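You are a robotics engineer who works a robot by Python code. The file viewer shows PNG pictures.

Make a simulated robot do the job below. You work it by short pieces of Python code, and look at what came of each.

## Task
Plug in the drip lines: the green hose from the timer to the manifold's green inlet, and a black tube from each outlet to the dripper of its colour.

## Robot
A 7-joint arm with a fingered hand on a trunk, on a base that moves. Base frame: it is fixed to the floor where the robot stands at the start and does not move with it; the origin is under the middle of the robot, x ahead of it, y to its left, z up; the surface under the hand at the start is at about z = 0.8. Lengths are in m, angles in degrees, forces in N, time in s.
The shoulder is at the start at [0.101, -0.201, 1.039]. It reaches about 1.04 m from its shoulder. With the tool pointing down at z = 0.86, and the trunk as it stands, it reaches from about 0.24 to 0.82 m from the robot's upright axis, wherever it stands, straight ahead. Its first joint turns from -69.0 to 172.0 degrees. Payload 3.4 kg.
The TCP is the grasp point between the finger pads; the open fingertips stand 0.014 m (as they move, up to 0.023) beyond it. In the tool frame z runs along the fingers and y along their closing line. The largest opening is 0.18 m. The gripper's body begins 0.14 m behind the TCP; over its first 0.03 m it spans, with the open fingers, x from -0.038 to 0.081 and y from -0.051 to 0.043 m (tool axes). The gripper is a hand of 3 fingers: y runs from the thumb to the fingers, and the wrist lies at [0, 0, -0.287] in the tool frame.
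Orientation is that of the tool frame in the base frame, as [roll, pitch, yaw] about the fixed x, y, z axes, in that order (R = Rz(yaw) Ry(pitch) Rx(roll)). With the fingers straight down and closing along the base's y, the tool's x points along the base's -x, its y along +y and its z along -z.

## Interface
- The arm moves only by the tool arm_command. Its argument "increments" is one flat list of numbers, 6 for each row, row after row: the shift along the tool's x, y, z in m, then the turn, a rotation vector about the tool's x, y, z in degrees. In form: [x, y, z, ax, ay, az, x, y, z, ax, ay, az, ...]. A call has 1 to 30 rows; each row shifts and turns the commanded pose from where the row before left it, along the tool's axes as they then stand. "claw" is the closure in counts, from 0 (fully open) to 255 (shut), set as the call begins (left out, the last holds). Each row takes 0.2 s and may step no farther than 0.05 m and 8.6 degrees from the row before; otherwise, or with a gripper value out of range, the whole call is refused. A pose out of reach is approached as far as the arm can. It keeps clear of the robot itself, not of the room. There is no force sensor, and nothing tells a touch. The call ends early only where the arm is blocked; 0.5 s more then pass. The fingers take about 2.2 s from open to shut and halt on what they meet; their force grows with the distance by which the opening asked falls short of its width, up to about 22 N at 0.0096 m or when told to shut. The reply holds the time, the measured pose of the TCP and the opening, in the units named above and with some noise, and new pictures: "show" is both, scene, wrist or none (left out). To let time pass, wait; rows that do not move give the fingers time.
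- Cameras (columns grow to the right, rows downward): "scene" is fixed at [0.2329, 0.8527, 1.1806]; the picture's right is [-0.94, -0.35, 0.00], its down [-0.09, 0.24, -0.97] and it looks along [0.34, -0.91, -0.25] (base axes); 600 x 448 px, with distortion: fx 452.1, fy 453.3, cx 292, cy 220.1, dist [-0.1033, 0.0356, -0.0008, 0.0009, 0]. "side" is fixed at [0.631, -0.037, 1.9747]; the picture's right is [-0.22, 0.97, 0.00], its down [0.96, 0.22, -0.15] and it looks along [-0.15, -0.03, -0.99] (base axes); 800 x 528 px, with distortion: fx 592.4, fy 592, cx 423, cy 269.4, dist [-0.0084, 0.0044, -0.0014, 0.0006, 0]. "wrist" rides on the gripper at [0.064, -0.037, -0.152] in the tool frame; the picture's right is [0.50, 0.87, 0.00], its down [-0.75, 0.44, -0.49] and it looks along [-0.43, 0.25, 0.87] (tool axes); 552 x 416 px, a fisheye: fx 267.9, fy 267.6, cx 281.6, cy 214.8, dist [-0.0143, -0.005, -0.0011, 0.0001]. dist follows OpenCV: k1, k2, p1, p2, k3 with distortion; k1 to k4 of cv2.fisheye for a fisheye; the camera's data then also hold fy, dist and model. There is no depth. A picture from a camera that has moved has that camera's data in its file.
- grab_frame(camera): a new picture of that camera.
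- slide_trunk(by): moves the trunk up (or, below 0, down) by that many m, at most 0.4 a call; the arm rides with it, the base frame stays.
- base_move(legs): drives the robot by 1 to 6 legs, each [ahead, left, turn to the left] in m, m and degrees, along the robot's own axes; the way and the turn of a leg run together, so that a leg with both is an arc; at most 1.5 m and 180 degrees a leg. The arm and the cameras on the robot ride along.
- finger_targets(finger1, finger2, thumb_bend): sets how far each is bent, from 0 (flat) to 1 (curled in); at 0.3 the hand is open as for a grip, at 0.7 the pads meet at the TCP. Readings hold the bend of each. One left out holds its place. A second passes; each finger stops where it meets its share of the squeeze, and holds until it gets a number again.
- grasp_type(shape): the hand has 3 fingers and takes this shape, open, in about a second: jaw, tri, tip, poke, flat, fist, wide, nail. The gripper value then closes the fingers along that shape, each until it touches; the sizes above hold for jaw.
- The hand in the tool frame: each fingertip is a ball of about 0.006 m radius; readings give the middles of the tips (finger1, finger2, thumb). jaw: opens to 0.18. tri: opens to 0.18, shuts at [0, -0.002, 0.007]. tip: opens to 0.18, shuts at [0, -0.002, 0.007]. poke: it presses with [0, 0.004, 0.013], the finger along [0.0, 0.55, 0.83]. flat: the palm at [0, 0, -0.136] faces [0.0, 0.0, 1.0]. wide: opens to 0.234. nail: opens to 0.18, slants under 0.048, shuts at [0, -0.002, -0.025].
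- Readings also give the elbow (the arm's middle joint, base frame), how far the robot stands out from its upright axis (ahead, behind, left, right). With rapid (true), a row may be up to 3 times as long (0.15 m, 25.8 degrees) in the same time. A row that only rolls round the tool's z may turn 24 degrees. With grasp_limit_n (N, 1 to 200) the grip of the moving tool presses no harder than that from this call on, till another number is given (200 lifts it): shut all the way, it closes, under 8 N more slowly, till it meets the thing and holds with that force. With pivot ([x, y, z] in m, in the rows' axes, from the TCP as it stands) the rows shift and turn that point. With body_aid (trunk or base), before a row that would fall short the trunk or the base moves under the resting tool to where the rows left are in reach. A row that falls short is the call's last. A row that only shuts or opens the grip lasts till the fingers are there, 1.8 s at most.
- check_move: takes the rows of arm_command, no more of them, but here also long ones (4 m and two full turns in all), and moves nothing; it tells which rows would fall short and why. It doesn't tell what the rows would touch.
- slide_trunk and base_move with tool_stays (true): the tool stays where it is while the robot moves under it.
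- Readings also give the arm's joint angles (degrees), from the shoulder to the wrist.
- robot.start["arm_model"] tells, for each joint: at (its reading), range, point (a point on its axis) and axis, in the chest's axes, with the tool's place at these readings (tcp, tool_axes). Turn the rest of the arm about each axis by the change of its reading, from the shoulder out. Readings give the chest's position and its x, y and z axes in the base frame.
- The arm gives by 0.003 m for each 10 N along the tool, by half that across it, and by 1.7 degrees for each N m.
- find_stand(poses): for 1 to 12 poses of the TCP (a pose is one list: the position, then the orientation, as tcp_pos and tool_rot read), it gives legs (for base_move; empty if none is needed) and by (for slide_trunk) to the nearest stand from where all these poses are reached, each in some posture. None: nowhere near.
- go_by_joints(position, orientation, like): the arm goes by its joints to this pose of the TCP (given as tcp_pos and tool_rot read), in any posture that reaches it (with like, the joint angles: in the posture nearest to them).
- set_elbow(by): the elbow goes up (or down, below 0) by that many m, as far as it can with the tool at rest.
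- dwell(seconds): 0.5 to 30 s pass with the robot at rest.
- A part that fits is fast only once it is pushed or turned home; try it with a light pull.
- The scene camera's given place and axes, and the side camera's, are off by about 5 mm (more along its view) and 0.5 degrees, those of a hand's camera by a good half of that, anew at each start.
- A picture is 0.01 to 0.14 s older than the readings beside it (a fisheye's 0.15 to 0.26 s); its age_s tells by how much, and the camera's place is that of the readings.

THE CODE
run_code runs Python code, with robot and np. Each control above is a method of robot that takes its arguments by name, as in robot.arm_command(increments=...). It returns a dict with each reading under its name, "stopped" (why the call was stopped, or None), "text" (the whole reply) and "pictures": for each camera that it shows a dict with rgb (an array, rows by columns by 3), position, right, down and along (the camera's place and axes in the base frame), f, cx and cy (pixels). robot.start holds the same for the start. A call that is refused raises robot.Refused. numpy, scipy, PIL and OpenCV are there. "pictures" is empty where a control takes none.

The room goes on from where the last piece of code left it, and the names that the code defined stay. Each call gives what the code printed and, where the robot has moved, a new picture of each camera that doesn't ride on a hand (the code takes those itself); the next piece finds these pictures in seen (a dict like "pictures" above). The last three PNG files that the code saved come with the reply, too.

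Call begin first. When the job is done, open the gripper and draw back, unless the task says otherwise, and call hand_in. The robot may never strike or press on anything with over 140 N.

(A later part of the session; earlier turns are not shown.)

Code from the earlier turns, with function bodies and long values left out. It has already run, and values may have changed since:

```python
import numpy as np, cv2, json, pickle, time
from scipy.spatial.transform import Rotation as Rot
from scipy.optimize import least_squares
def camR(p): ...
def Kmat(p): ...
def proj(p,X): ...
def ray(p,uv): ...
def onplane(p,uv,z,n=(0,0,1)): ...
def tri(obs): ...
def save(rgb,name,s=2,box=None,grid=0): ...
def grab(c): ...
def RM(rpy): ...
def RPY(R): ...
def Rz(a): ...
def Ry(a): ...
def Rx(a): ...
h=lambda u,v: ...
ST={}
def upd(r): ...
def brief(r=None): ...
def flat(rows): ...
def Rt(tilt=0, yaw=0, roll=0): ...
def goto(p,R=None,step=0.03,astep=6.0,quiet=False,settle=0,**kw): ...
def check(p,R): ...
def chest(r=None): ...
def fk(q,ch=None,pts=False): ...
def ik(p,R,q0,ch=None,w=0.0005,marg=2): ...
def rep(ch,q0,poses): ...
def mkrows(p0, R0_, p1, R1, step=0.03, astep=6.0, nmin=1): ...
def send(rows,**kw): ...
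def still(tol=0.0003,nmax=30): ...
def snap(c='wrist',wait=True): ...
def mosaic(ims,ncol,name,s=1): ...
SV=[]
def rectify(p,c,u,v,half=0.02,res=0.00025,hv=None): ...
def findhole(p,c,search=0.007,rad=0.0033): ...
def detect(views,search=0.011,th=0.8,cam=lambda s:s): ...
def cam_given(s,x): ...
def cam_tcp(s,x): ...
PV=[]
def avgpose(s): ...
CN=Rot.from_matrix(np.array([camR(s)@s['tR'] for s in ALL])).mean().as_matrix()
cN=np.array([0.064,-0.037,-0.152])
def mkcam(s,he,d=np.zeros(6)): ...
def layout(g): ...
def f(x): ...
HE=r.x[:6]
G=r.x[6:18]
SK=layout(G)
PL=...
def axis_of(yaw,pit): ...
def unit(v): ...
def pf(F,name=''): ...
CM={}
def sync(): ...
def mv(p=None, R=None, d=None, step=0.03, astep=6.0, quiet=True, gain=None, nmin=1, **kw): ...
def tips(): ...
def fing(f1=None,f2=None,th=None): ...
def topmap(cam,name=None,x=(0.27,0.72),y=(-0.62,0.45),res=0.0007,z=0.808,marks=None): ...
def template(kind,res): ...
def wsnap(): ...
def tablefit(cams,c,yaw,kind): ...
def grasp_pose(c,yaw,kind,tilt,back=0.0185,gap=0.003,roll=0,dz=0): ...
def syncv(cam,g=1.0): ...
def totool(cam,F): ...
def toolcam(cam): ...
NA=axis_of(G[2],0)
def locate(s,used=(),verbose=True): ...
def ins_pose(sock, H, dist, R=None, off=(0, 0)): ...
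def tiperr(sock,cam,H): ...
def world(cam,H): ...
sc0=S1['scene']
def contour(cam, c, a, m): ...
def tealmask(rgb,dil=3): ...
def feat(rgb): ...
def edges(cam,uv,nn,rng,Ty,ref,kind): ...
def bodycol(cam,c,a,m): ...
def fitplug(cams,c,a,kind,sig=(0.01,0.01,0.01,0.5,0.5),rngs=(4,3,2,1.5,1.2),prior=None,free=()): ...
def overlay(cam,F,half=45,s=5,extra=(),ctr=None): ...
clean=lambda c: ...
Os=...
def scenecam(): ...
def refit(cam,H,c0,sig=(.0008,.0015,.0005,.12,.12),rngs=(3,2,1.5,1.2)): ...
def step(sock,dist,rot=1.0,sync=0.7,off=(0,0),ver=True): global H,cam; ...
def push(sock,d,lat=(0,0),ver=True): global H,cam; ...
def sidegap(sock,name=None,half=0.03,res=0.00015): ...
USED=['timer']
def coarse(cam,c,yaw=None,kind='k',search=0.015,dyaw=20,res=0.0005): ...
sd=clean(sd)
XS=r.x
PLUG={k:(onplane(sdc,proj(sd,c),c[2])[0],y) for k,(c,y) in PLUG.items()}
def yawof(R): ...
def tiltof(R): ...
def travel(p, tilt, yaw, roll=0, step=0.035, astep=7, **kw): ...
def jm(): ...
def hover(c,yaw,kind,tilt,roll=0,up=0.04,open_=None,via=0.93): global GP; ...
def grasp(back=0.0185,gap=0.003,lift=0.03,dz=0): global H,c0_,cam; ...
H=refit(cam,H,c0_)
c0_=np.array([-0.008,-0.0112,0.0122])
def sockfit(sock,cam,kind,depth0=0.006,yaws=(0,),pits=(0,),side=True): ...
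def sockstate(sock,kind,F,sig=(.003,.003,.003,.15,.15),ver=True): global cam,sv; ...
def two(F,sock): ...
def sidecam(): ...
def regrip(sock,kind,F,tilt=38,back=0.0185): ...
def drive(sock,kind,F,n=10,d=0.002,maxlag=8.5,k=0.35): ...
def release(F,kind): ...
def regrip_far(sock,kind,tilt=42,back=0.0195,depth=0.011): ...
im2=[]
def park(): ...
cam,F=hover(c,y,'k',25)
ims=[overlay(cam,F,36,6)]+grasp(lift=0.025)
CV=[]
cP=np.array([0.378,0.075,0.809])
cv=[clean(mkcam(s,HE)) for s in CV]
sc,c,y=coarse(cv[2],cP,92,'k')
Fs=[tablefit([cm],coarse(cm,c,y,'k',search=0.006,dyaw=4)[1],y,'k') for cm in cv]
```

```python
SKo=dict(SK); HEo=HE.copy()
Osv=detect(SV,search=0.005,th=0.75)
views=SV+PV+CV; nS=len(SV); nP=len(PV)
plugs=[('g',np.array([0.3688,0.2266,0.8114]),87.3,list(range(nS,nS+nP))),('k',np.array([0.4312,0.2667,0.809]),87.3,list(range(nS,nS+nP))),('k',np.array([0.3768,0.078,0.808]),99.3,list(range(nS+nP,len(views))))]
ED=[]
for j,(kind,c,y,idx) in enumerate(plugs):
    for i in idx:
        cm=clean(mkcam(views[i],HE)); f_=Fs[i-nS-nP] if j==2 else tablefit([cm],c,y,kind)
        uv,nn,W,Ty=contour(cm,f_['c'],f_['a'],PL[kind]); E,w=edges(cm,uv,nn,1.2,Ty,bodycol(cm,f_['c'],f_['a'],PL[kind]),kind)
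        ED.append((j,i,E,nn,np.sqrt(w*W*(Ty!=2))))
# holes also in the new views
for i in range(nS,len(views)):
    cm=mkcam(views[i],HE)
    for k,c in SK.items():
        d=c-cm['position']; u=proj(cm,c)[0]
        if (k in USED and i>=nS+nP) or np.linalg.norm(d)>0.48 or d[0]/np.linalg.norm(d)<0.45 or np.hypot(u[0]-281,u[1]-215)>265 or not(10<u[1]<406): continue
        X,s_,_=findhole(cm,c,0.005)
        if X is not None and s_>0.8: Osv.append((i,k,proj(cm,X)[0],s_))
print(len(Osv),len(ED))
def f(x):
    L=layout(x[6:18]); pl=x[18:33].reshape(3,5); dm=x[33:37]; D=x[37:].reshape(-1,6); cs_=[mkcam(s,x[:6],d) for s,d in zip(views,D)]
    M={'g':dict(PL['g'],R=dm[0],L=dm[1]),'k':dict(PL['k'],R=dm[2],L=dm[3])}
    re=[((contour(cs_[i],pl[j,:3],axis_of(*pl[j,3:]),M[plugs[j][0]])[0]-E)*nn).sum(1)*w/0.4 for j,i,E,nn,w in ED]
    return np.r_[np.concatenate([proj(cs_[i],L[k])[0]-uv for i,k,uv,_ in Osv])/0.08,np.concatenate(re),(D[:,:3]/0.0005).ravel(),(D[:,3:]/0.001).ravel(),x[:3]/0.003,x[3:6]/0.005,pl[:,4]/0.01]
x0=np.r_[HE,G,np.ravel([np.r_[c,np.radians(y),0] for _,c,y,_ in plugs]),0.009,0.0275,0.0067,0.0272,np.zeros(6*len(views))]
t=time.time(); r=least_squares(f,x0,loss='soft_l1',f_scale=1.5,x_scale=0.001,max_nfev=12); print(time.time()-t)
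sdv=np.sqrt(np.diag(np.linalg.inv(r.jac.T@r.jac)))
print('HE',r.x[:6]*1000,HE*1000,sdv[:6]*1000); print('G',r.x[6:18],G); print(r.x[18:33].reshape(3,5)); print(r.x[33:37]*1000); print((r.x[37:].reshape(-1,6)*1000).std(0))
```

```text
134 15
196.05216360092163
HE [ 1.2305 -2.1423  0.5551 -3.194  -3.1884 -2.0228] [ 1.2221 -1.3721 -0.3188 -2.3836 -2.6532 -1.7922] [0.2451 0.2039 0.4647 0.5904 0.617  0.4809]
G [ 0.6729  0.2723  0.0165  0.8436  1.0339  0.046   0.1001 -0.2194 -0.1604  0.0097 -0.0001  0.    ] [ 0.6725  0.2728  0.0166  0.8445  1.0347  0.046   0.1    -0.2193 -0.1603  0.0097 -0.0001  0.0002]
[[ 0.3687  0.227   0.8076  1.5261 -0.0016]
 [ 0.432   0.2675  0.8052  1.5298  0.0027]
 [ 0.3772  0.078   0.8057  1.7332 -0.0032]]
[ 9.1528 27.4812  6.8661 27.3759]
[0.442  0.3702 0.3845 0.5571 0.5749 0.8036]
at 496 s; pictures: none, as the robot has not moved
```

```python
HE=r.x[:6].copy(); G=r.x[6:18].copy(); SK=layout(G); ZT=0.7987; PL['k'].update(R=0.0068,L=0.0274)
RY=np.degrees(G[2]); NA=axis_of(G[2],0); NU=np.array([-NA[1],NA[0],0])
cs_all=[clean(mkcam(s,HE,d)) for s,d in zip(views,r.x[37:].reshape(-1,6))][:nS+nP]
A=[];B=[]
for k,(c,y) in PLUG.items():
    if k in('T3+','G-'): continue
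    kind='g' if k[0]=='G' else 'k'; c=np.array([c[0],c[1],ZT+PL[kind]['R']]); cams=[]
    for cm in cs_all:
        u=proj(cm,c)[0]
        if np.linalg.norm(c-cm['position'])<0.36 and np.hypot(u[0]-281,u[1]-215)<255 and 20<u[1]<395:
            s2,c2,y2=coarse(cm,c,y,kind,search=0.008,dyaw=6)
            if s2>0.05: cams.append((cm,c2,y2))
    if not cams: continue
    F=tablefit([x[0] for x in cams],np.median([x[1] for x in cams],0),np.median([x[2] for x in cams]),kind)
    sdc=clean(cam_given(sd,XS)); F2=fitplug([sdc],F['c'],F['a'],kind,sig=(.01,.01,.0001,.1,.001),rngs=(2,1.5,1.2))
    if F['inl']>20 and F2['inl']>20: A.append(proj(sdc,F2['c'])[0]); B.append(F['c'])
    print(k,len(cams),F['c'],round(F['inl']),((F2['c']-F['c'])*1000).round(1),round(F2['inl']))
A=np.array(A);B=np.array(B)
rr=least_squares(lambda x:np.r_[(proj(cam_given(sd,x),B)-A).ravel()/0.3,x[:3]/0.007,x[3:]/0.009],np.zeros(6),loss='soft_l1',x_scale=0.001); XS=rr.x; print(XS,(rr.fun[:-6]*.3).round(1))
SB=np.zeros(3); sv=clean(sidecam())
for k in ('timer','m_green'):
    c=SK[k]-NA*0.01375; Ft=fitplug([sv],c,NA,'g',sig=(.005,.005,.0001,.12,.001),rngs=(2,1.5,1.2)); print(k,(Ft['c']-c)*1000,Ft['inl'])
rr=least_squares(lambda x:np.r_[np.concatenate([proj(cam_given(sc0,x),SK[k])[0]-u for k,u in Os])/0.1,x[:3]/0.007,x[3:]/0.009],np.zeros(6),x_scale=0.001); XC=rr.x
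pickle.dump(dict(HE=HE,G=G,SK=SK,CN=CN,cN=cN,XS=XS,XC=XC,ZT=ZT),open('cal.pkl','wb'))
```

```text
T1+ 2 [0.378  0.0752 0.8057] 36 [-0.9  0.2 -0. ] 28
T2- 1 [ 0.4199 -0.2917  0.8055] 42 [-0. -0. -0.] 33
T2+ 4 [0.4319 0.2673 0.8057] 44 [-1.   0.2 -0. ] 42
T4+ 6 [0.5145 0.1244 0.8053] 40 [-0.   0.3 -0. ] 31
T5- 2 [ 0.5152 -0.272   0.8055] 35 [-1.7  1.1 -0. ] 43
T5+ 5 [0.5038 0.286  0.8058] 44 [-1.3 -0.1  0. ] 51
T6- 3 [ 0.5546 -0.1993  0.8054] 46 [-1.   0.7  0. ] 37
T6+ 2 [0.5095 0.3591 0.8054] 43 [-1.  0.  0.] 47
T7- 1 [ 0.5915 -0.4443  0.8055] 49 [-0.6  1.6  0. ] 40
T7+ 5 [0.6393 0.1105 0.8056] 37 [-1.7  1.  -0. ] 42
T8- 3 [ 0.6524 -0.2815  0.8055] 42 [-1.8  1.4 -0. ] 32
T8+ 4 [0.584  0.2739 0.8056] 45 [-1.1  0.2  0. ] 46
G+ 4 [0.3688 0.227  0.8078] 38 [-0.5 -0.1  0. ] 50
[-0.001   0.0038  0.006   0.0056  0.0006 -0.0003] [ 0.   0.1  0.6 -0.2 -0.1  0.   0.1 -0.5 -0.1  0.4  0.   0.1  0.1  0.  -0.  -0.1  0.  -0.2 -0.4  0.2 -0.2  0.3 -0.  -0.1  0.1 -0.2]
timer [-0.3609 -0.9674 -0.0008] 34.73868488145537
m_green [-0.4401 -0.4607 -0.0011] 38.95577480254538
at 496 s; pictures: none, as the robot has not moved
```

```python
SB=np.array([0.0002,0.0006,0])
lib14 = r'''
FB=0.71
def grasp_pose(c,yaw,kind,tilt,back=0.0185,gap=0.003,roll=0,dz=0):
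    m=PL[kind]; a=axis_of(np.radians(yaw),0); R=Rt(tilt,yaw,roll)
    Pg=np.array(c)+a*(m['L']/2-back); gc=np.array([0,0.0028-m['R']-0.006-gap,0.007])
    p=Pg-R@gc
    low=min((p+R@t)[2] for t in ([0.0045,0.0028,0.007],[0,-0.028,0.0075]))
    p[2]+=ZT+0.0086-low+dz
    return p,R
def hover(c,yaw,kind,tilt,roll=0,up=0.04,open_=0.605,via=0.93):
    global GP
    fing(FB,FB,open_)
    c=np.array([c[0],c[1],ZT+PL[kind]['R']]); p,R=grasp_pose(c,yaw,kind,tilt,roll=roll)
    travel([p[0],p[1],via],tilt,yaw,roll); mv(p+[0,0,up],R,step=0.02)
    cam=clean(wsnap()); syncv(cam)
    sc,c2,y2=coarse(cam,c,yaw,kind,search=0.008,dyaw=10); F=tablefit([cam],c2,y2,kind); pf(F,'hover'); print('score %.3f'%sc,'shift',((F['c']-c)*1000).round(1),'J',jm(),'elbow',ST['r']['elbow'])
    GP=dict(F=F,kind=kind,tilt=tilt,roll=roll,cam=cam); return cam,F
def tp(): return (tips().ravel()*1000).round(1).tolist()
def grasp(back=0.0185,gap=0.003,lift=0.025,press=0.002):
    global H,c0_,cam
    F=GP['F']; kind=GP['kind']; p,R=grasp_pose(F['c'],F['yaw'],kind,GP['tilt'],back,gap,GP['roll'])
    mv(p+[0,0,0.016],R,step=0.012,gain=0); c1=clean(wsnap()); syncv(c1,0.5)
    c1=mkcam(c1,HE,np.r_[CM['p']-c1['tp2'],0,0,0])
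    F=tablefit([c1],F['c'],F['yaw'],kind); p,R=grasp_pose(F['c'],F['yaw'],kind,GP['tilt'],back,gap,GP['roll'])
    mv(p+[0,0,0.012],R,step=0.006,gain=0); mv(p+[0,0,0.0015],R,step=0.006,gain=0); c2=clean(wsnap()); print('down lag',((c2['tp2']-CM['p'])*1000).round(1))
    c2=mkcam(c2,HE,np.r_[(CM['p']-c2['tp2'])*0.5,0,0,0]); F2=tablefit([c2],F['c'],F['yaw'],kind); ct,at=totool(c2,F2)
    Ha=dict(F2); Ha['c'],Ha['a']=ct,at; print('in tool',(ct*1000).round(1),at.round(3),'inl %.0f'%F2['inl'],'tips',tp())
    dy=ct[1]-(0.0028-PL[kind]['R']-0.006)+0.0004
    mv(d=R@[0,dy,0],nmin=2,gain=0); mv(d=[0,0,-0.0015-press],nmin=2,gain=0); c0_=ct-[0,dy,0]+[0,0.0008,0]+R.T@[0,0,0.0012]
    c3=wsnap(); print('press lag',((c3['tp2']-CM['p'])*1000).round(1),tp())
    fing(th=FB); upd(robot.dwell(seconds=0.5)); c3=wsnap(); Hb=dict(Ha); Hb['c']=c0_; Hb=refit(c3,Hb,c0_,sig=(.0015,.002,.001,.12,.12)); pf(Hb,'closed'); print('lag',((c3['tp2']-CM['p'])*1000).round(1),'tips',tp())
    mv(d=[0,0,lift+press],step=0.008,gain=0); cam=wsnap(); H=refit(cam,Hb,c0_,sig=(.0015,.002,.001,.12,.12)); pf(H,'lifted'); print('tips',tp(),ST['r']['bend'])
    return [overlay(toolcam(c),x,36,6,ctr=c0_) for c,x in((c2,Ha),(c3,Hb),(cam,H))]
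'''
open('lib14.py','w').write(lib14); exec(lib14)
cam,F=hover([0.3772,0.078],99.3,'k',15)
ims=[overlay(cam,F,36,6)]+grasp()
mosaic(ims,4,'a.png')
```

```text
hover c [0.3774 0.079  0.8055] yaw 99.1 pit 0.3 sd [0.07 0.15 0.2 ] [0.3 0.4] inl 48
score 0.081 shift [0.2 1.  0. ] J (array([ 100.1,   48.1, -103. ,  132.1,   90.7,  -66.6, -106.4]), np.float64(11.900000000000006)) elbow [0.2415, -0.3379, 1.1976]
down lag [-0.7 -1.6  0.3]
in tool [ -4.3 -13.   12.4] [-0.97   0.009  0.245] inl 35 tips [4.6, 2.6, 6.5, -5.5, 2.1, 5.5, 0.7, -28.8, 6.9]
press lag [-1.  -1.   0.4] [4.6, 2.6, 6.5, -5.5, 2.1, 5.5, 0.7, -28.8, 6.9]
closed c [-0.0046 -0.0078  0.0114] yaw 178.4 pit 14.2 sd [0.4  0.17 0.84] [0.4 0.5] inl 23
lag [ 1.8 -0.9  3.9] tips [4.0, 4.0, 5.8, -5.0, 3.3, 5.3, 0.1, -19.8, 9.8]
lifted c [-0.0051 -0.0091  0.0116] yaw 181.3 pit 16.5 sd [0.45 0.17 0.92] [0.5 0.7] inl 20
tips [3.8, 2.1, 6.8, -7.4, 2.0, 6.7, 0.3, -20.4, 12.0] [0.71, 0.7, 0.68]
at 519 s; pictures: scene, side, a.png
```

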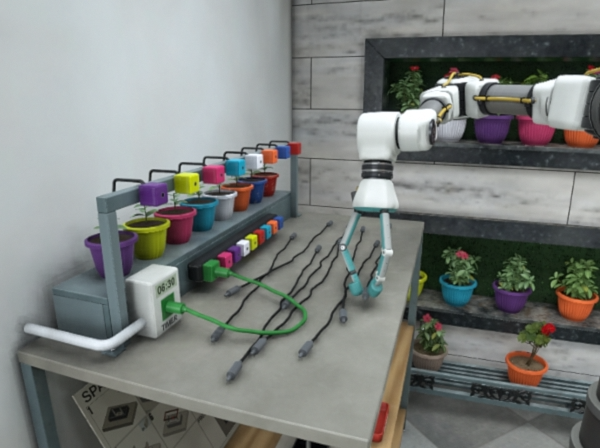

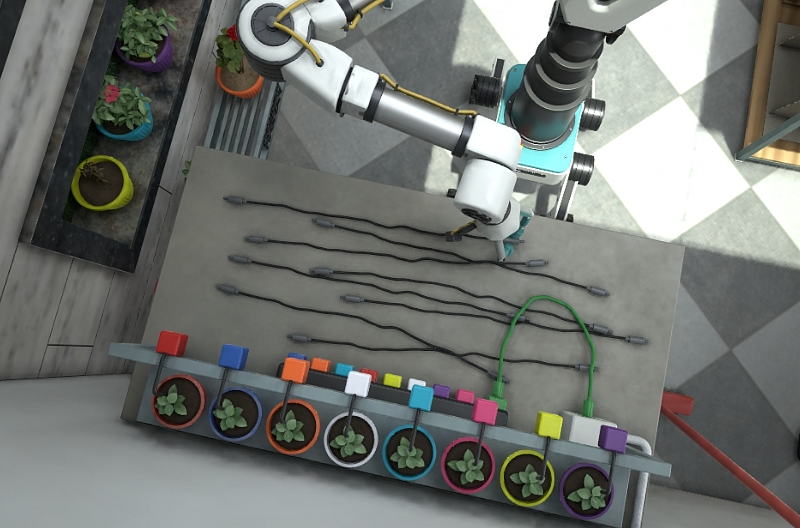

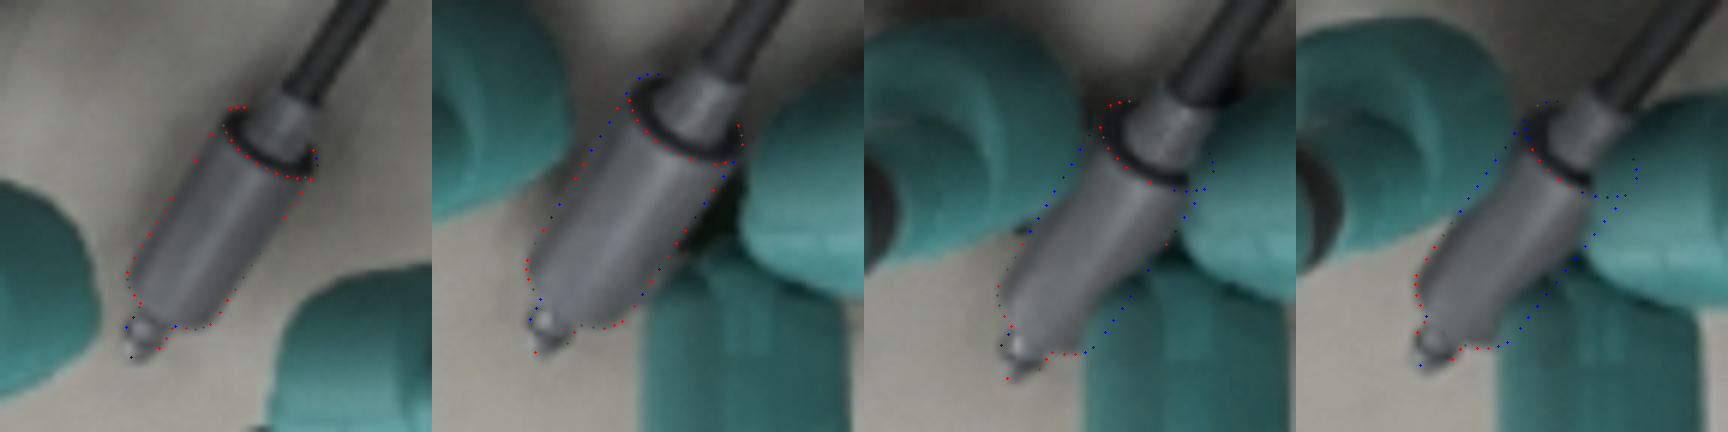

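```python
def hand(ver=True,sig=(.0015,.002,.001,.12,.12)):
    global cam,H
    cam=wsnap(); H=refit(cam,H,c0_,sig=sig)
    if ver: print('H',(H['c']*1000).round(1),'%.1f %.1f inl %.0f'%(H['yaw']%360,H['pit'],H['inl']),tp(),'Jm %.0f'%jm()[1])
    return overlay(toolcam(cam),H,36,6,ctr=c0_)
c0_=H['c'].copy(); ims=[]
travel([0.345,0.22,0.90],15,90,step=0.025); ims.append(hand())
travel([0.345,0.38,1.13],15,70,step=0.025); ims.append(hand())
travel([0.56,0.28,1.06],15,0,step=0.025); ims.append(hand())
p,R=ins_pose('d_purple',H,0.03); mv(p,R,step=0.015,astep=4); ims.append(hand())
cam=locate(snap(),USED); print(tiperr('d_purple',cam,H)); syncv(cam)
mosaic(ims,4,'a.png'); save(cam['rgb'],'b.png',1.5)
```

```text
H [-5.3 -8.9 11.9] 181.4 15.6 inl 21 [3.8, 2.1, 6.8, -7.4, 2.0, 6.7, 0.3, -20.4, 12.0] Jm 14
H [-5.7 -8.8 11.7] 180.0 11.5 inl 17 [2.5, 0.9, 6.2, -7.4, 2.0, 6.7, 0.3, -20.4, 12.0] Jm 25
H [-5.4 -8.9 11.8] 181.6 12.0 inl 19 [1.9, 1.1, 5.7, -7.4, 2.0, 6.7, 0.3, -20.4, 12.0] Jm 24
H [-5.1 -8.9 11.6] 179.8 12.5 inl 15 [2.5, 1.3, 6.2, -7.4, 2.0, 6.7, 0.3, -20.4, 12.0] Jm 19
loc ['d_purple', 'd_yellow', 'd_pink'] d [ 0.  -0.3  0.3 -0.  -0.1 -0.3] res px 0.02
(array([-30.5096,   0.8022,   0.0411]), array([ 1.6123, -0.2658]))
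at 535 s; pictures: scene, side, a.png, b.png
```

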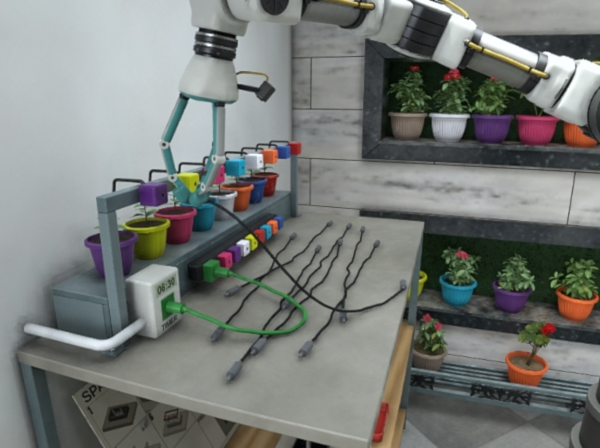

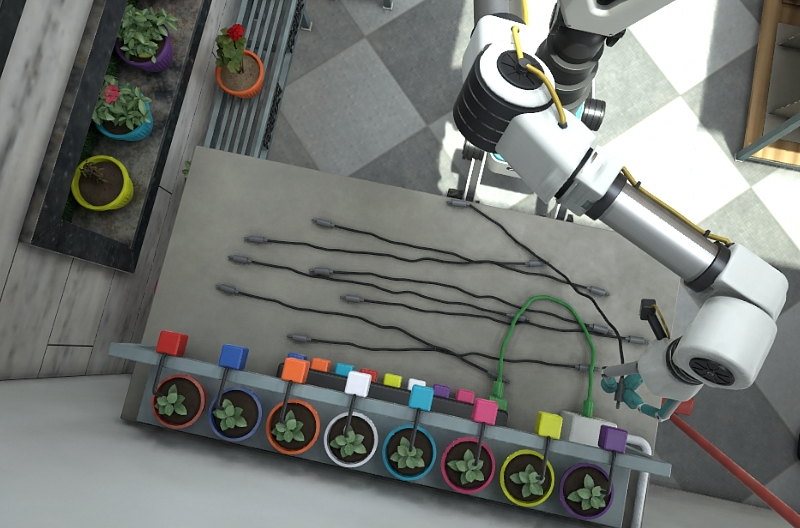

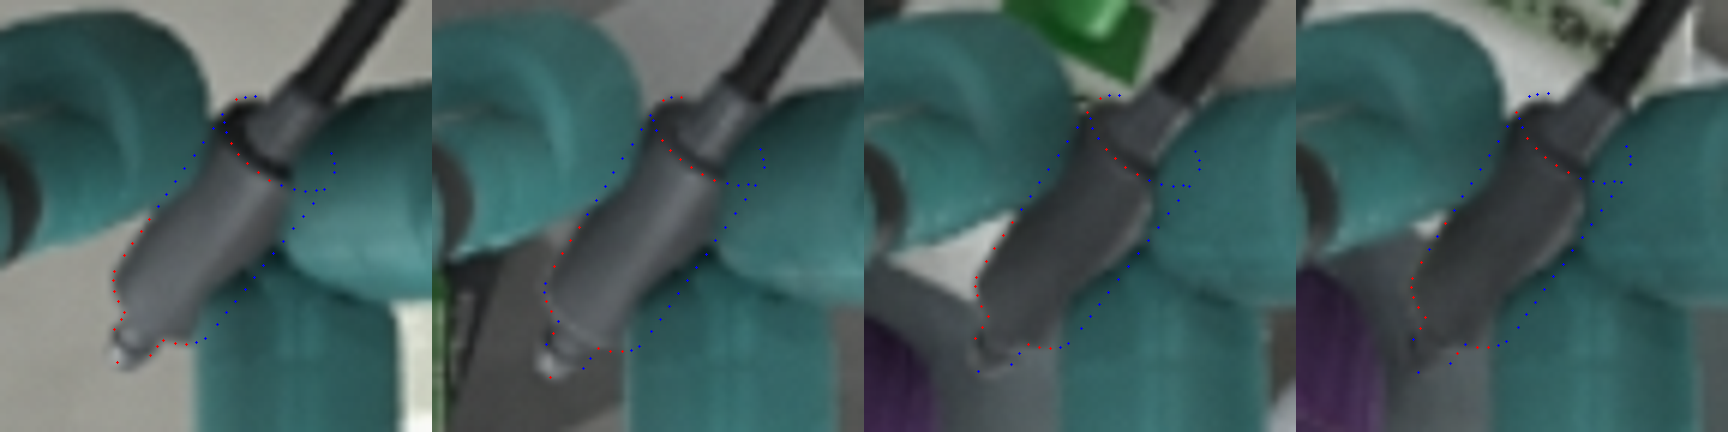

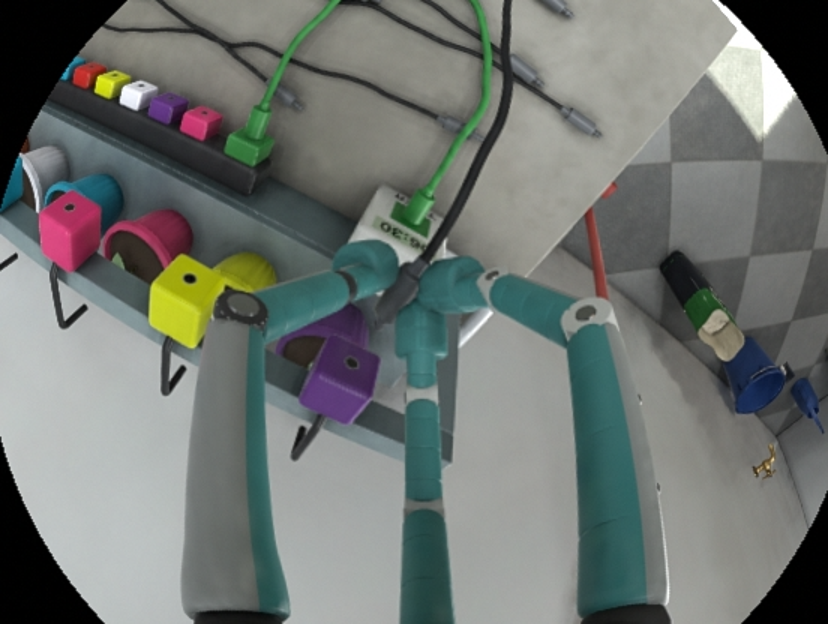

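```python
def approach(sock,dist,rot=1.0,use2=0.0):
    global H,cam,sv,F
    p,R=ins_pose(sock,H,dist)
    R=Rot.from_rotvec(rot*Rot.from_matrix(R@CM['R'].T).as_rotvec()).as_matrix()@CM['R']
    p,R=ins_pose(sock,H,dist,R); mv(p,R,step=0.004,astep=1.5,gain=0,nmin=2)
    cam=clean(locate(snap(),USED,verbose=False)); H=refit(cam,H,c0_,sig=(.0015,.002,.001,.08,.08)); e,an=tiperr(sock,cam,H); lag=(cam['tp2']-CM['p'])*1000
    sv=clean(sidecam()); W_=world(cam,H); F=fitplug([sv,cam],W_['c'],W_['a'],H['kind'],sig=(.003,.003,.003,.1,.1),rngs=(2,1.5,1.2))
    H2=dict(F); H2['c'],H2['a']=totool(cam,F); e2,an2=tiperr(sock,cam,H2)
    print('d %.0f'%(dist*1000),'H',(H['c']*1000).round(1),'%.1f %.1f inl %.0f'%(H['yaw']%360,H['pit'],H['inl']),'tip',e.round(1),an.round(1),'| two',e2.round(1),an2.round(1),'inl %.0f'%F['inl'],'lag',lag.round(1),'n',cam['n'])
    syncv(cam,0.7); return np.hstack([overlay(cam,W_,36,5,extra=[SK[sock]]),overlay(sv,F,18,10,extra=[SK[sock]])])
ims=[approach('d_purple',0.012),approach('d_purple',0.005,0.5)]
mosaic(ims,2,'a.png')
```

```text
d 12 H [-5.5 -8.3 11.8] 179.8 11.6 inl 16 tip [-10.5   0.7   0.2] [0.3 0.9] | two [-8.6  0.8 -2. ] [-0.8  1.8] inl 14 lag [ 1.   0.  -0.1] n 3
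d 5 H [-6.  -8.7 11.6] 181.7 9.3 inl 16 tip [-4.4 -0.5  0.9] [-1.7  2.6] | two [-3.7 -0.5  0.1] [-1.8  3.2] inl 14 lag [ 0.1  0.7 -0.4] n 3
at 539 s; pictures: scene, side, a.png
```

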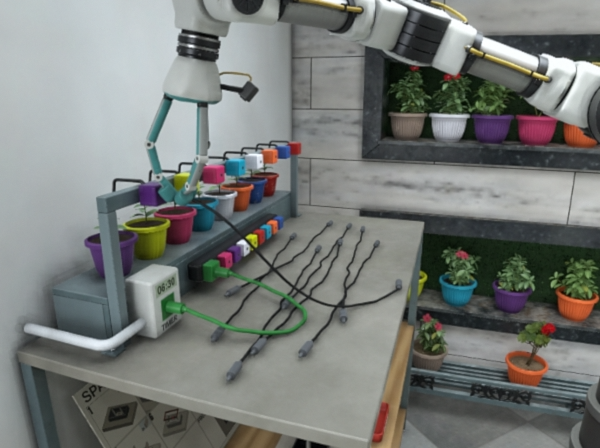

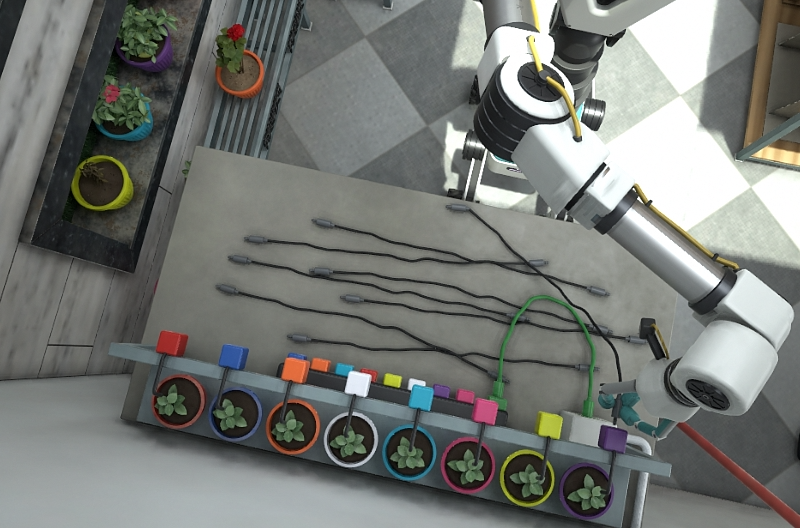

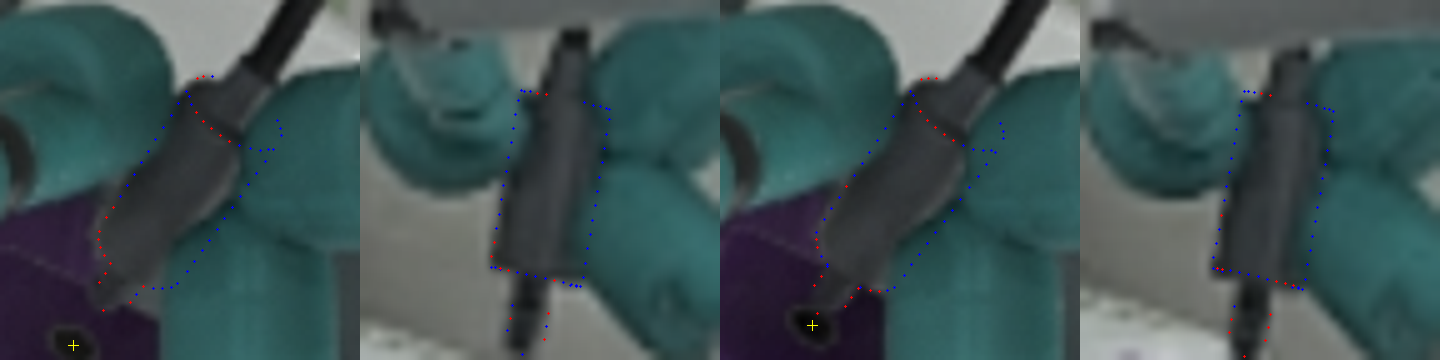

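```python
def two(F,sock): return np.hstack([overlay(cam,F,36,5,extra=[SK[sock]]),overlay(sv,F,22,8.2,extra=[SK[sock]])[:360,:360]])
def drive(sock,kind,F,steps,maxlag=5.0,goal=11.2,kl=0.6):
    ims=[]
    for d in steps:
        lat=F.get('lag',np.zeros(3))/1000*[0,kl,kl] if F.get('tip',[0])[0]>2.5 else np.zeros(3)
        mv(d=NA*d+lat,step=0.002,nmin=2,gain=0)
        G_=dict(F); G_['c']=F['c']+NA*d*(0.5 if F.get('tip',[-5])[0]>0 else 1); F=sockstate(sock,kind,G_,sig=(.002,.0015,.0015,.08,.08))
        ims.append(two(F,sock))
        if F['tip'][0]>goal or F['lag'][0]<-maxlag or abs(F['ang']).max()>12: break
    return F,ims
F,ims=drive('d_purple','k',F,[0.003,0.0025,0.0025,0.0025],maxlag=3)
mosaic(ims,2,'a.png')
```

```text
tip [-0.3 -0.3 -1.2] ang [-1.5  1.9] inl 15 lag [0.2 0.  0. ] n 2 fingers [[-10, 9, 6], [-1, 10, 7], [-7, -12, 0]]
tip [ 1.3 -0.9  2.7] ang [-2.5  7.4] inl 15 lag [ 0.3  0.1 -0.1] n 2 fingers [[-9, 10, 5], [0, 11, 5], [-6, -12, -1]]
tip [ 2.7 -0.2  2.9] ang [-0.3  8. ] inl 15 lag [-0.5 -0.2  0.2] n 2 fingers [[-9, 10, 5], [1, 11, 6], [-6, -12, 0]]
tip [ 5.2 -0.   2.5] ang [0.1 8.2] inl 14 lag [-0.7 -0.1  0.1] n 2 fingers [[-9, 10, 6], [1, 11, 5], [-6, -12, 0]]
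at 545 s; pictures: scene, side, a.png
```

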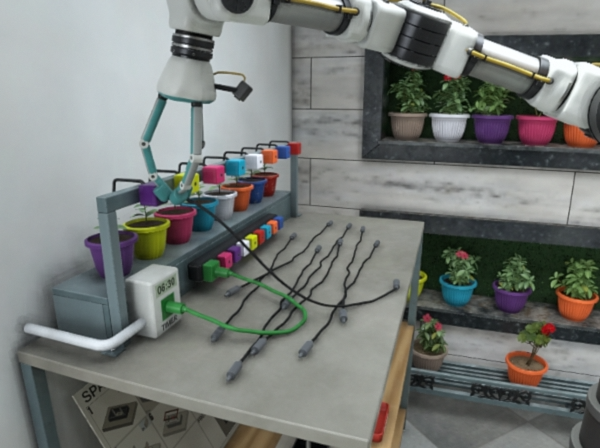

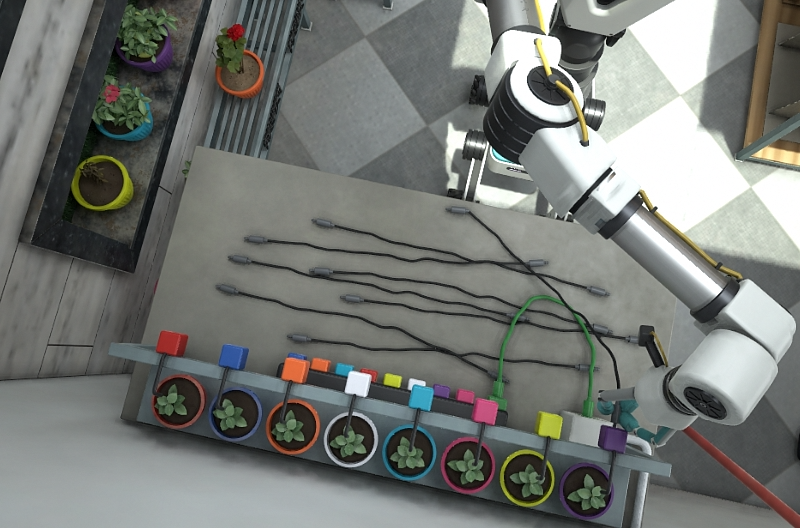

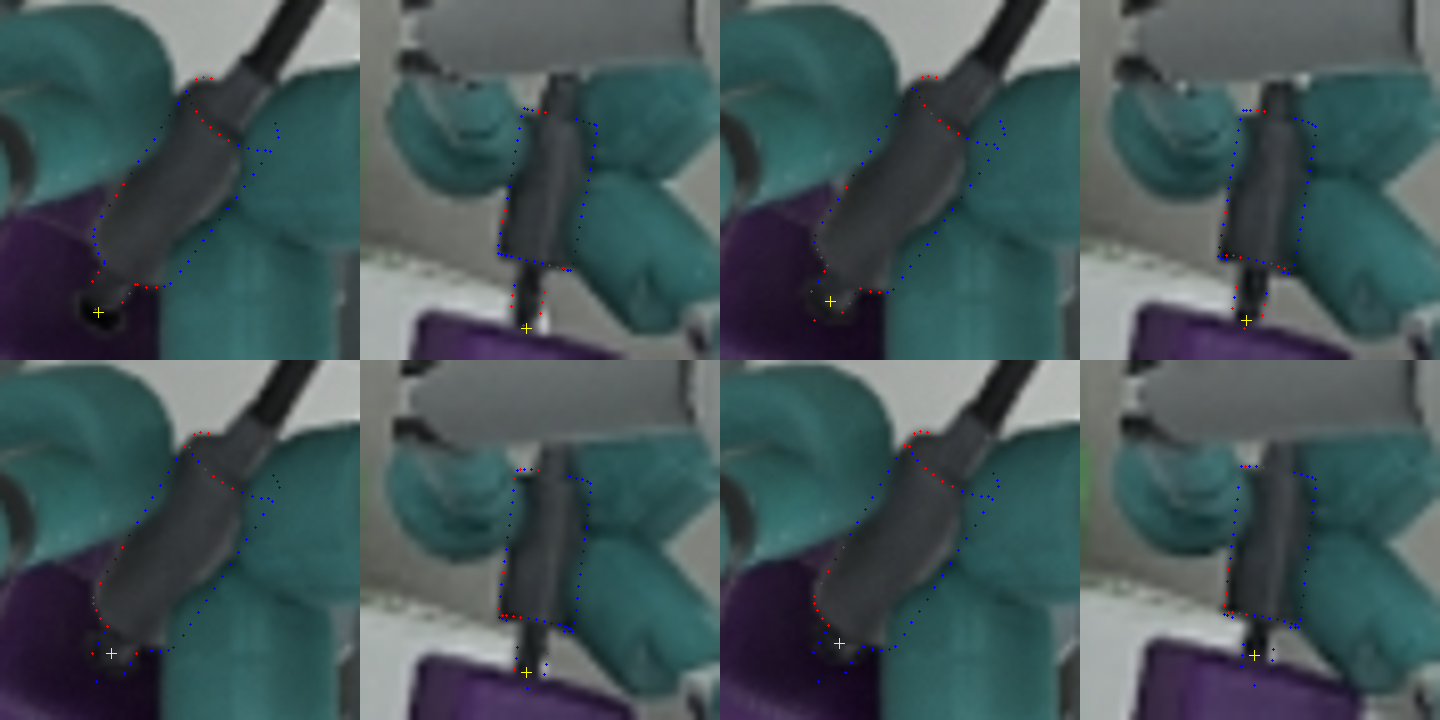

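```python
mv(d=[0,0,0.0015],nmin=2,gain=0); F=sockstate('d_purple','k',F,sig=(.002,.0015,.0015,.08,.08))
F,ims=drive('d_purple','k',F,[0.002]*5,maxlag=3.5,kl=0.3)
mosaic(ims[-4:],2,'a.png'); save(sidegap('d_purple'),'b.png',1)
```

```text
tip [ 5.3 -0.4  2.6] ang [-1.8  6.4] inl 14 lag [-0.7  0.5 -0.1] n 2 fingers [[-9, 10, 6], [0, 11, 6], [-6, -12, 1]]
tip [ 6.2 -0.   2. ] ang [-0.5  5.9] inl 12 lag [-1.8  0.1  0. ] n 2 fingers [[-9, 10, 7], [0, 11, 6], [-6, -12, 1]]
tip [ 6.6 -0.9  1.9] ang [-1.5  5.8] inl 14 lag [-2.2 -0.  -0.4] n 2 fingers [[-8, 10, 6], [2, 11, 7], [-5, -12, 1]]
tip [ 6.7 -0.6  2.2] ang [-0.7  7.2] inl 14 lag [-2.2 -0.2 -0.4] n 2 fingers [[-6, 10, 6], [4, 11, 7], [-3, -12, 1]]
tip [ 6.5 -0.9  2.8] ang [-0.6  7.9] inl 14 lag [-2.  -0.4 -0.4] n 2 fingers [[-4, 10, 6], [5, 11, 6], [-1, -11, 0]]
tip [ 7.5 -0.1  2. ] ang [0.3 9.1] inl 13 lag [-2.7 -0.1 -0.1] n 2 fingers [[-3, 10, 7], [6, 11, 8], [0, -12, 2]]
at 552 s; pictures: scene, side, a.png, b.png
```

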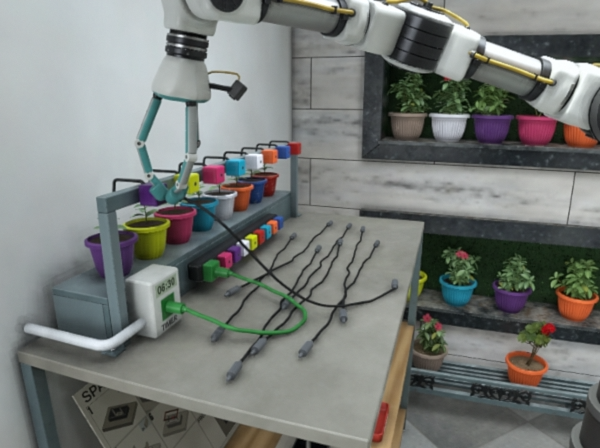

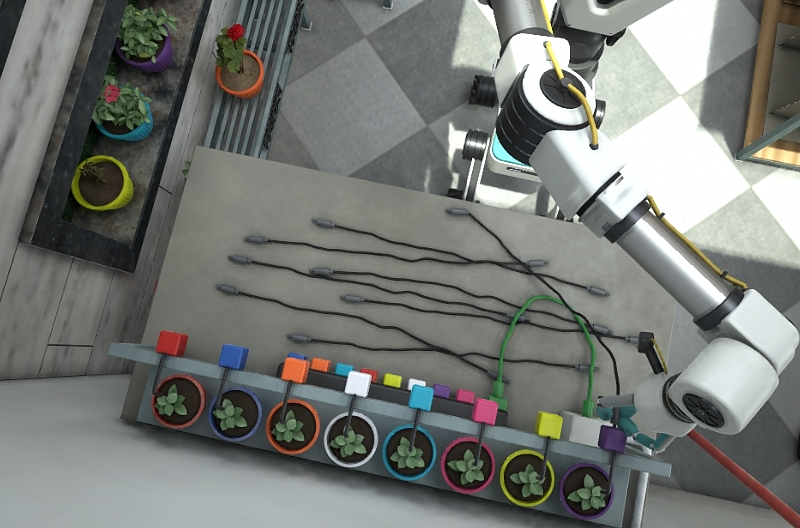

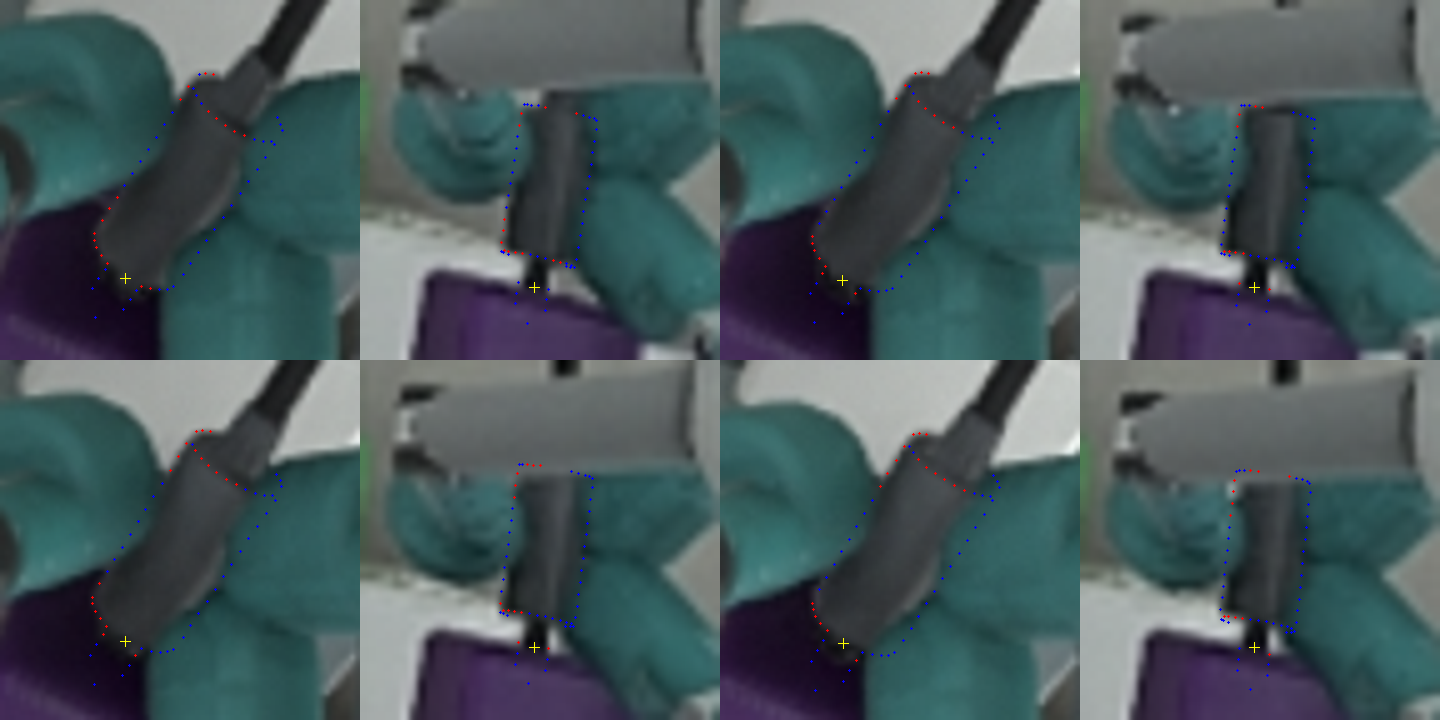

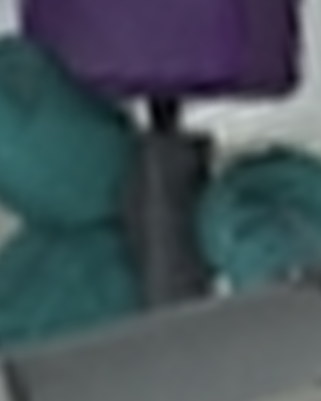

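```python
SIG=(.002,.001,.001,.08,.08)
def letgo(F):
    mv(d=F['lag']/1000,nmin=3,gain=0); fing(th=0.615); mv(d=CM['R']@[0,0.003,0],nmin=4,gain=0); fing(FB,FB)
def tailpose(F,R,gap,behind=0.0065):
    m=PL['k']; Pg=F['c']-F['a']*(m['L']/2+behind)
    return Pg-R@np.array([-0.002,0.0028-0.0035-0.006-gap,0.0085])
def tailgrip(sock,F,tilt=35,yaw=8):
    R=Rt(tilt,RY+yaw); mv(tailpose(F,R,0.006),R,step=0.004,astep=3,gain=0)
    F=sockstate(sock,'k',F,sig=SIG); syncv(cam); im=two(F,sock)
    mv(tailpose(F,R,-0.0003),R,step=0.003,gain=0); fing(th=FB)
    F=sockstate(sock,'k',F,sig=SIG); return F,[im,two(F,sock)]
letgo(F); F=sockstate('d_purple','k',F,sig=SIG)
F,ims=tailgrip('d_purple',F); print(tp())
mosaic(ims,2,'a.png')
```

```text
tip [ 6.7 -0.2  2.3] ang [0.9 7.3] inl 25 lag [ 0.6 -1.  -0.5] n 2 fingers [[-5, 14, 5], [5, 13, 7], [0, -16, 4]]
tip [ 6.6 -0.1  1.5] ang [0.8 5.9] inl 32 lag [-0.4 -0.6 -0.2] n 2 fingers [[-29, 13, -1], [-22, 14, 4], [-22, -15, -1]]
tip [ 6.5 -0.3  1.2] ang [-4.7  4.8] inl 20 lag [ 0.8 -0.7 -0.9] n 2 fingers [[-30, 5, -3], [-21, 6, 1], [-21, -6, -2]]
[5.5, 5.8, 5.5, -4.0, 4.6, 6.4, 0.5, -7.5, 7.7]
at 565 s; pictures: scene, side, a.png
```

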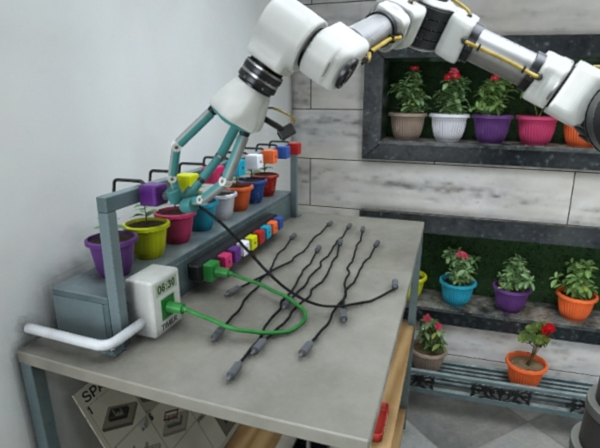

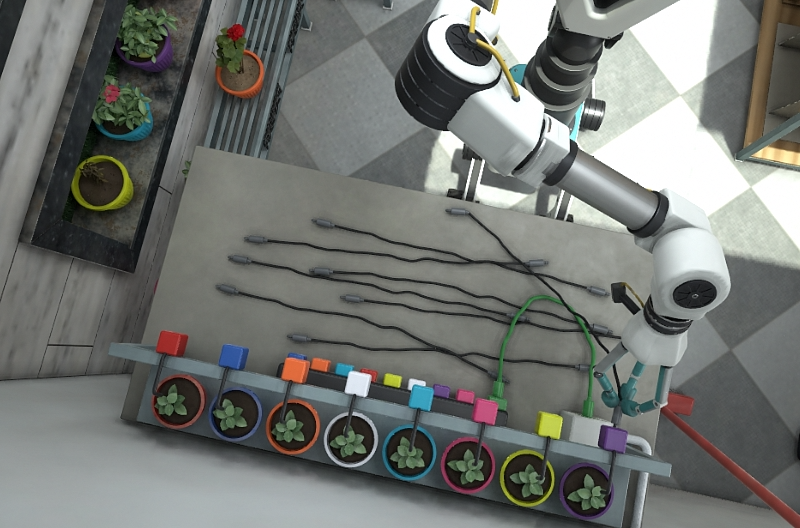

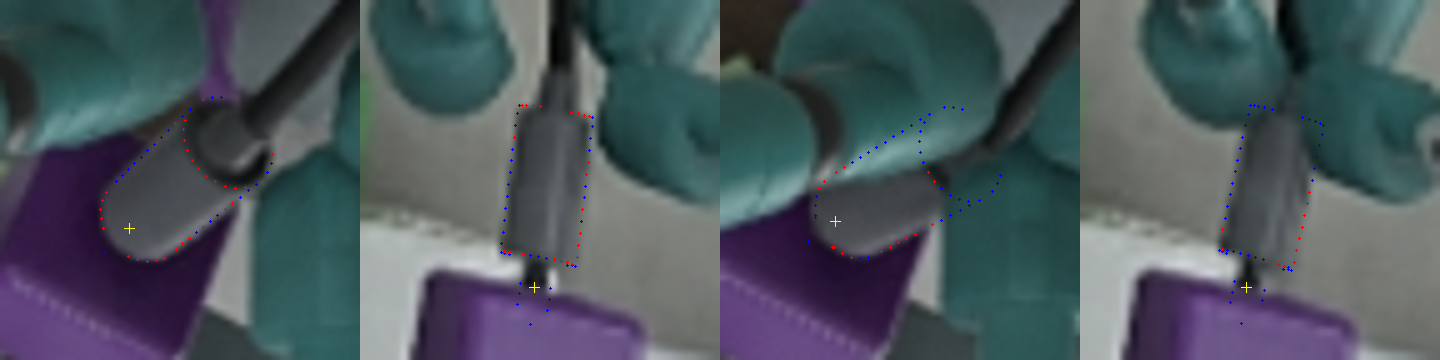

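```python
mv(d=[0,-0.0028,0.0022],nmin=3,gain=0); F=sockstate('d_purple','k',F,sig=SIG); ims=[two(F,'d_purple')]
im2=[]
for i in range(6):
    mv(d=NA*0.002,nmin=2,gain=0); F=sockstate('d_purple','k',F,sig=SIG); ims.append(two(F,'d_purple')); im2.append(sidegap('d_purple'))
    if F['lag'][0]<-4.5 or abs(F['ang']).max()>9: break
mosaic(ims[-4:],2,'a.png'); mosaic(im2,6,'b.png',0.8)
```

```text
tip [ 5.1 -1.4  1.3] ang [-4.7  0.5] inl 19 lag [ 0.4  0.7 -0.8] n 2 fingers [[-28, 5, -5], [-20, 6, 0], [-20, -7, -4]]
tip [ 4.8 -1.6  1.6] ang [-4.7  0.4] inl 18 lag [-0.8  0.1 -1.2] n 2 fingers [[-27, 5, -5], [-19, 6, 0], [-18, -8, -4]]
tip [ 5.1 -1.6  1.4] ang [-5.7 -0.5] inl 20 lag [-2.5  0.5 -0.7] n 2 fingers [[-27, 4, -5], [-19, 5, 0], [-19, -7, -4]]
tip [ 5.7 -0.8  1.3] ang [-5.   0.6] inl 19 lag [-4.1  1.1 -1. ] n 2 fingers [[-27, 5, -5], [-19, 6, 1], [-20, -6, -3]]
tip [ 6.8 -0.6  1.3] ang [-4.1  1.8] inl 21 lag [-4.6  0.6 -1.5] n 2 fingers [[-27, 5, -6], [-19, 7, 1], [-18, -6, -4]]
at 572 s; pictures: scene, side, a.png, b.png
```

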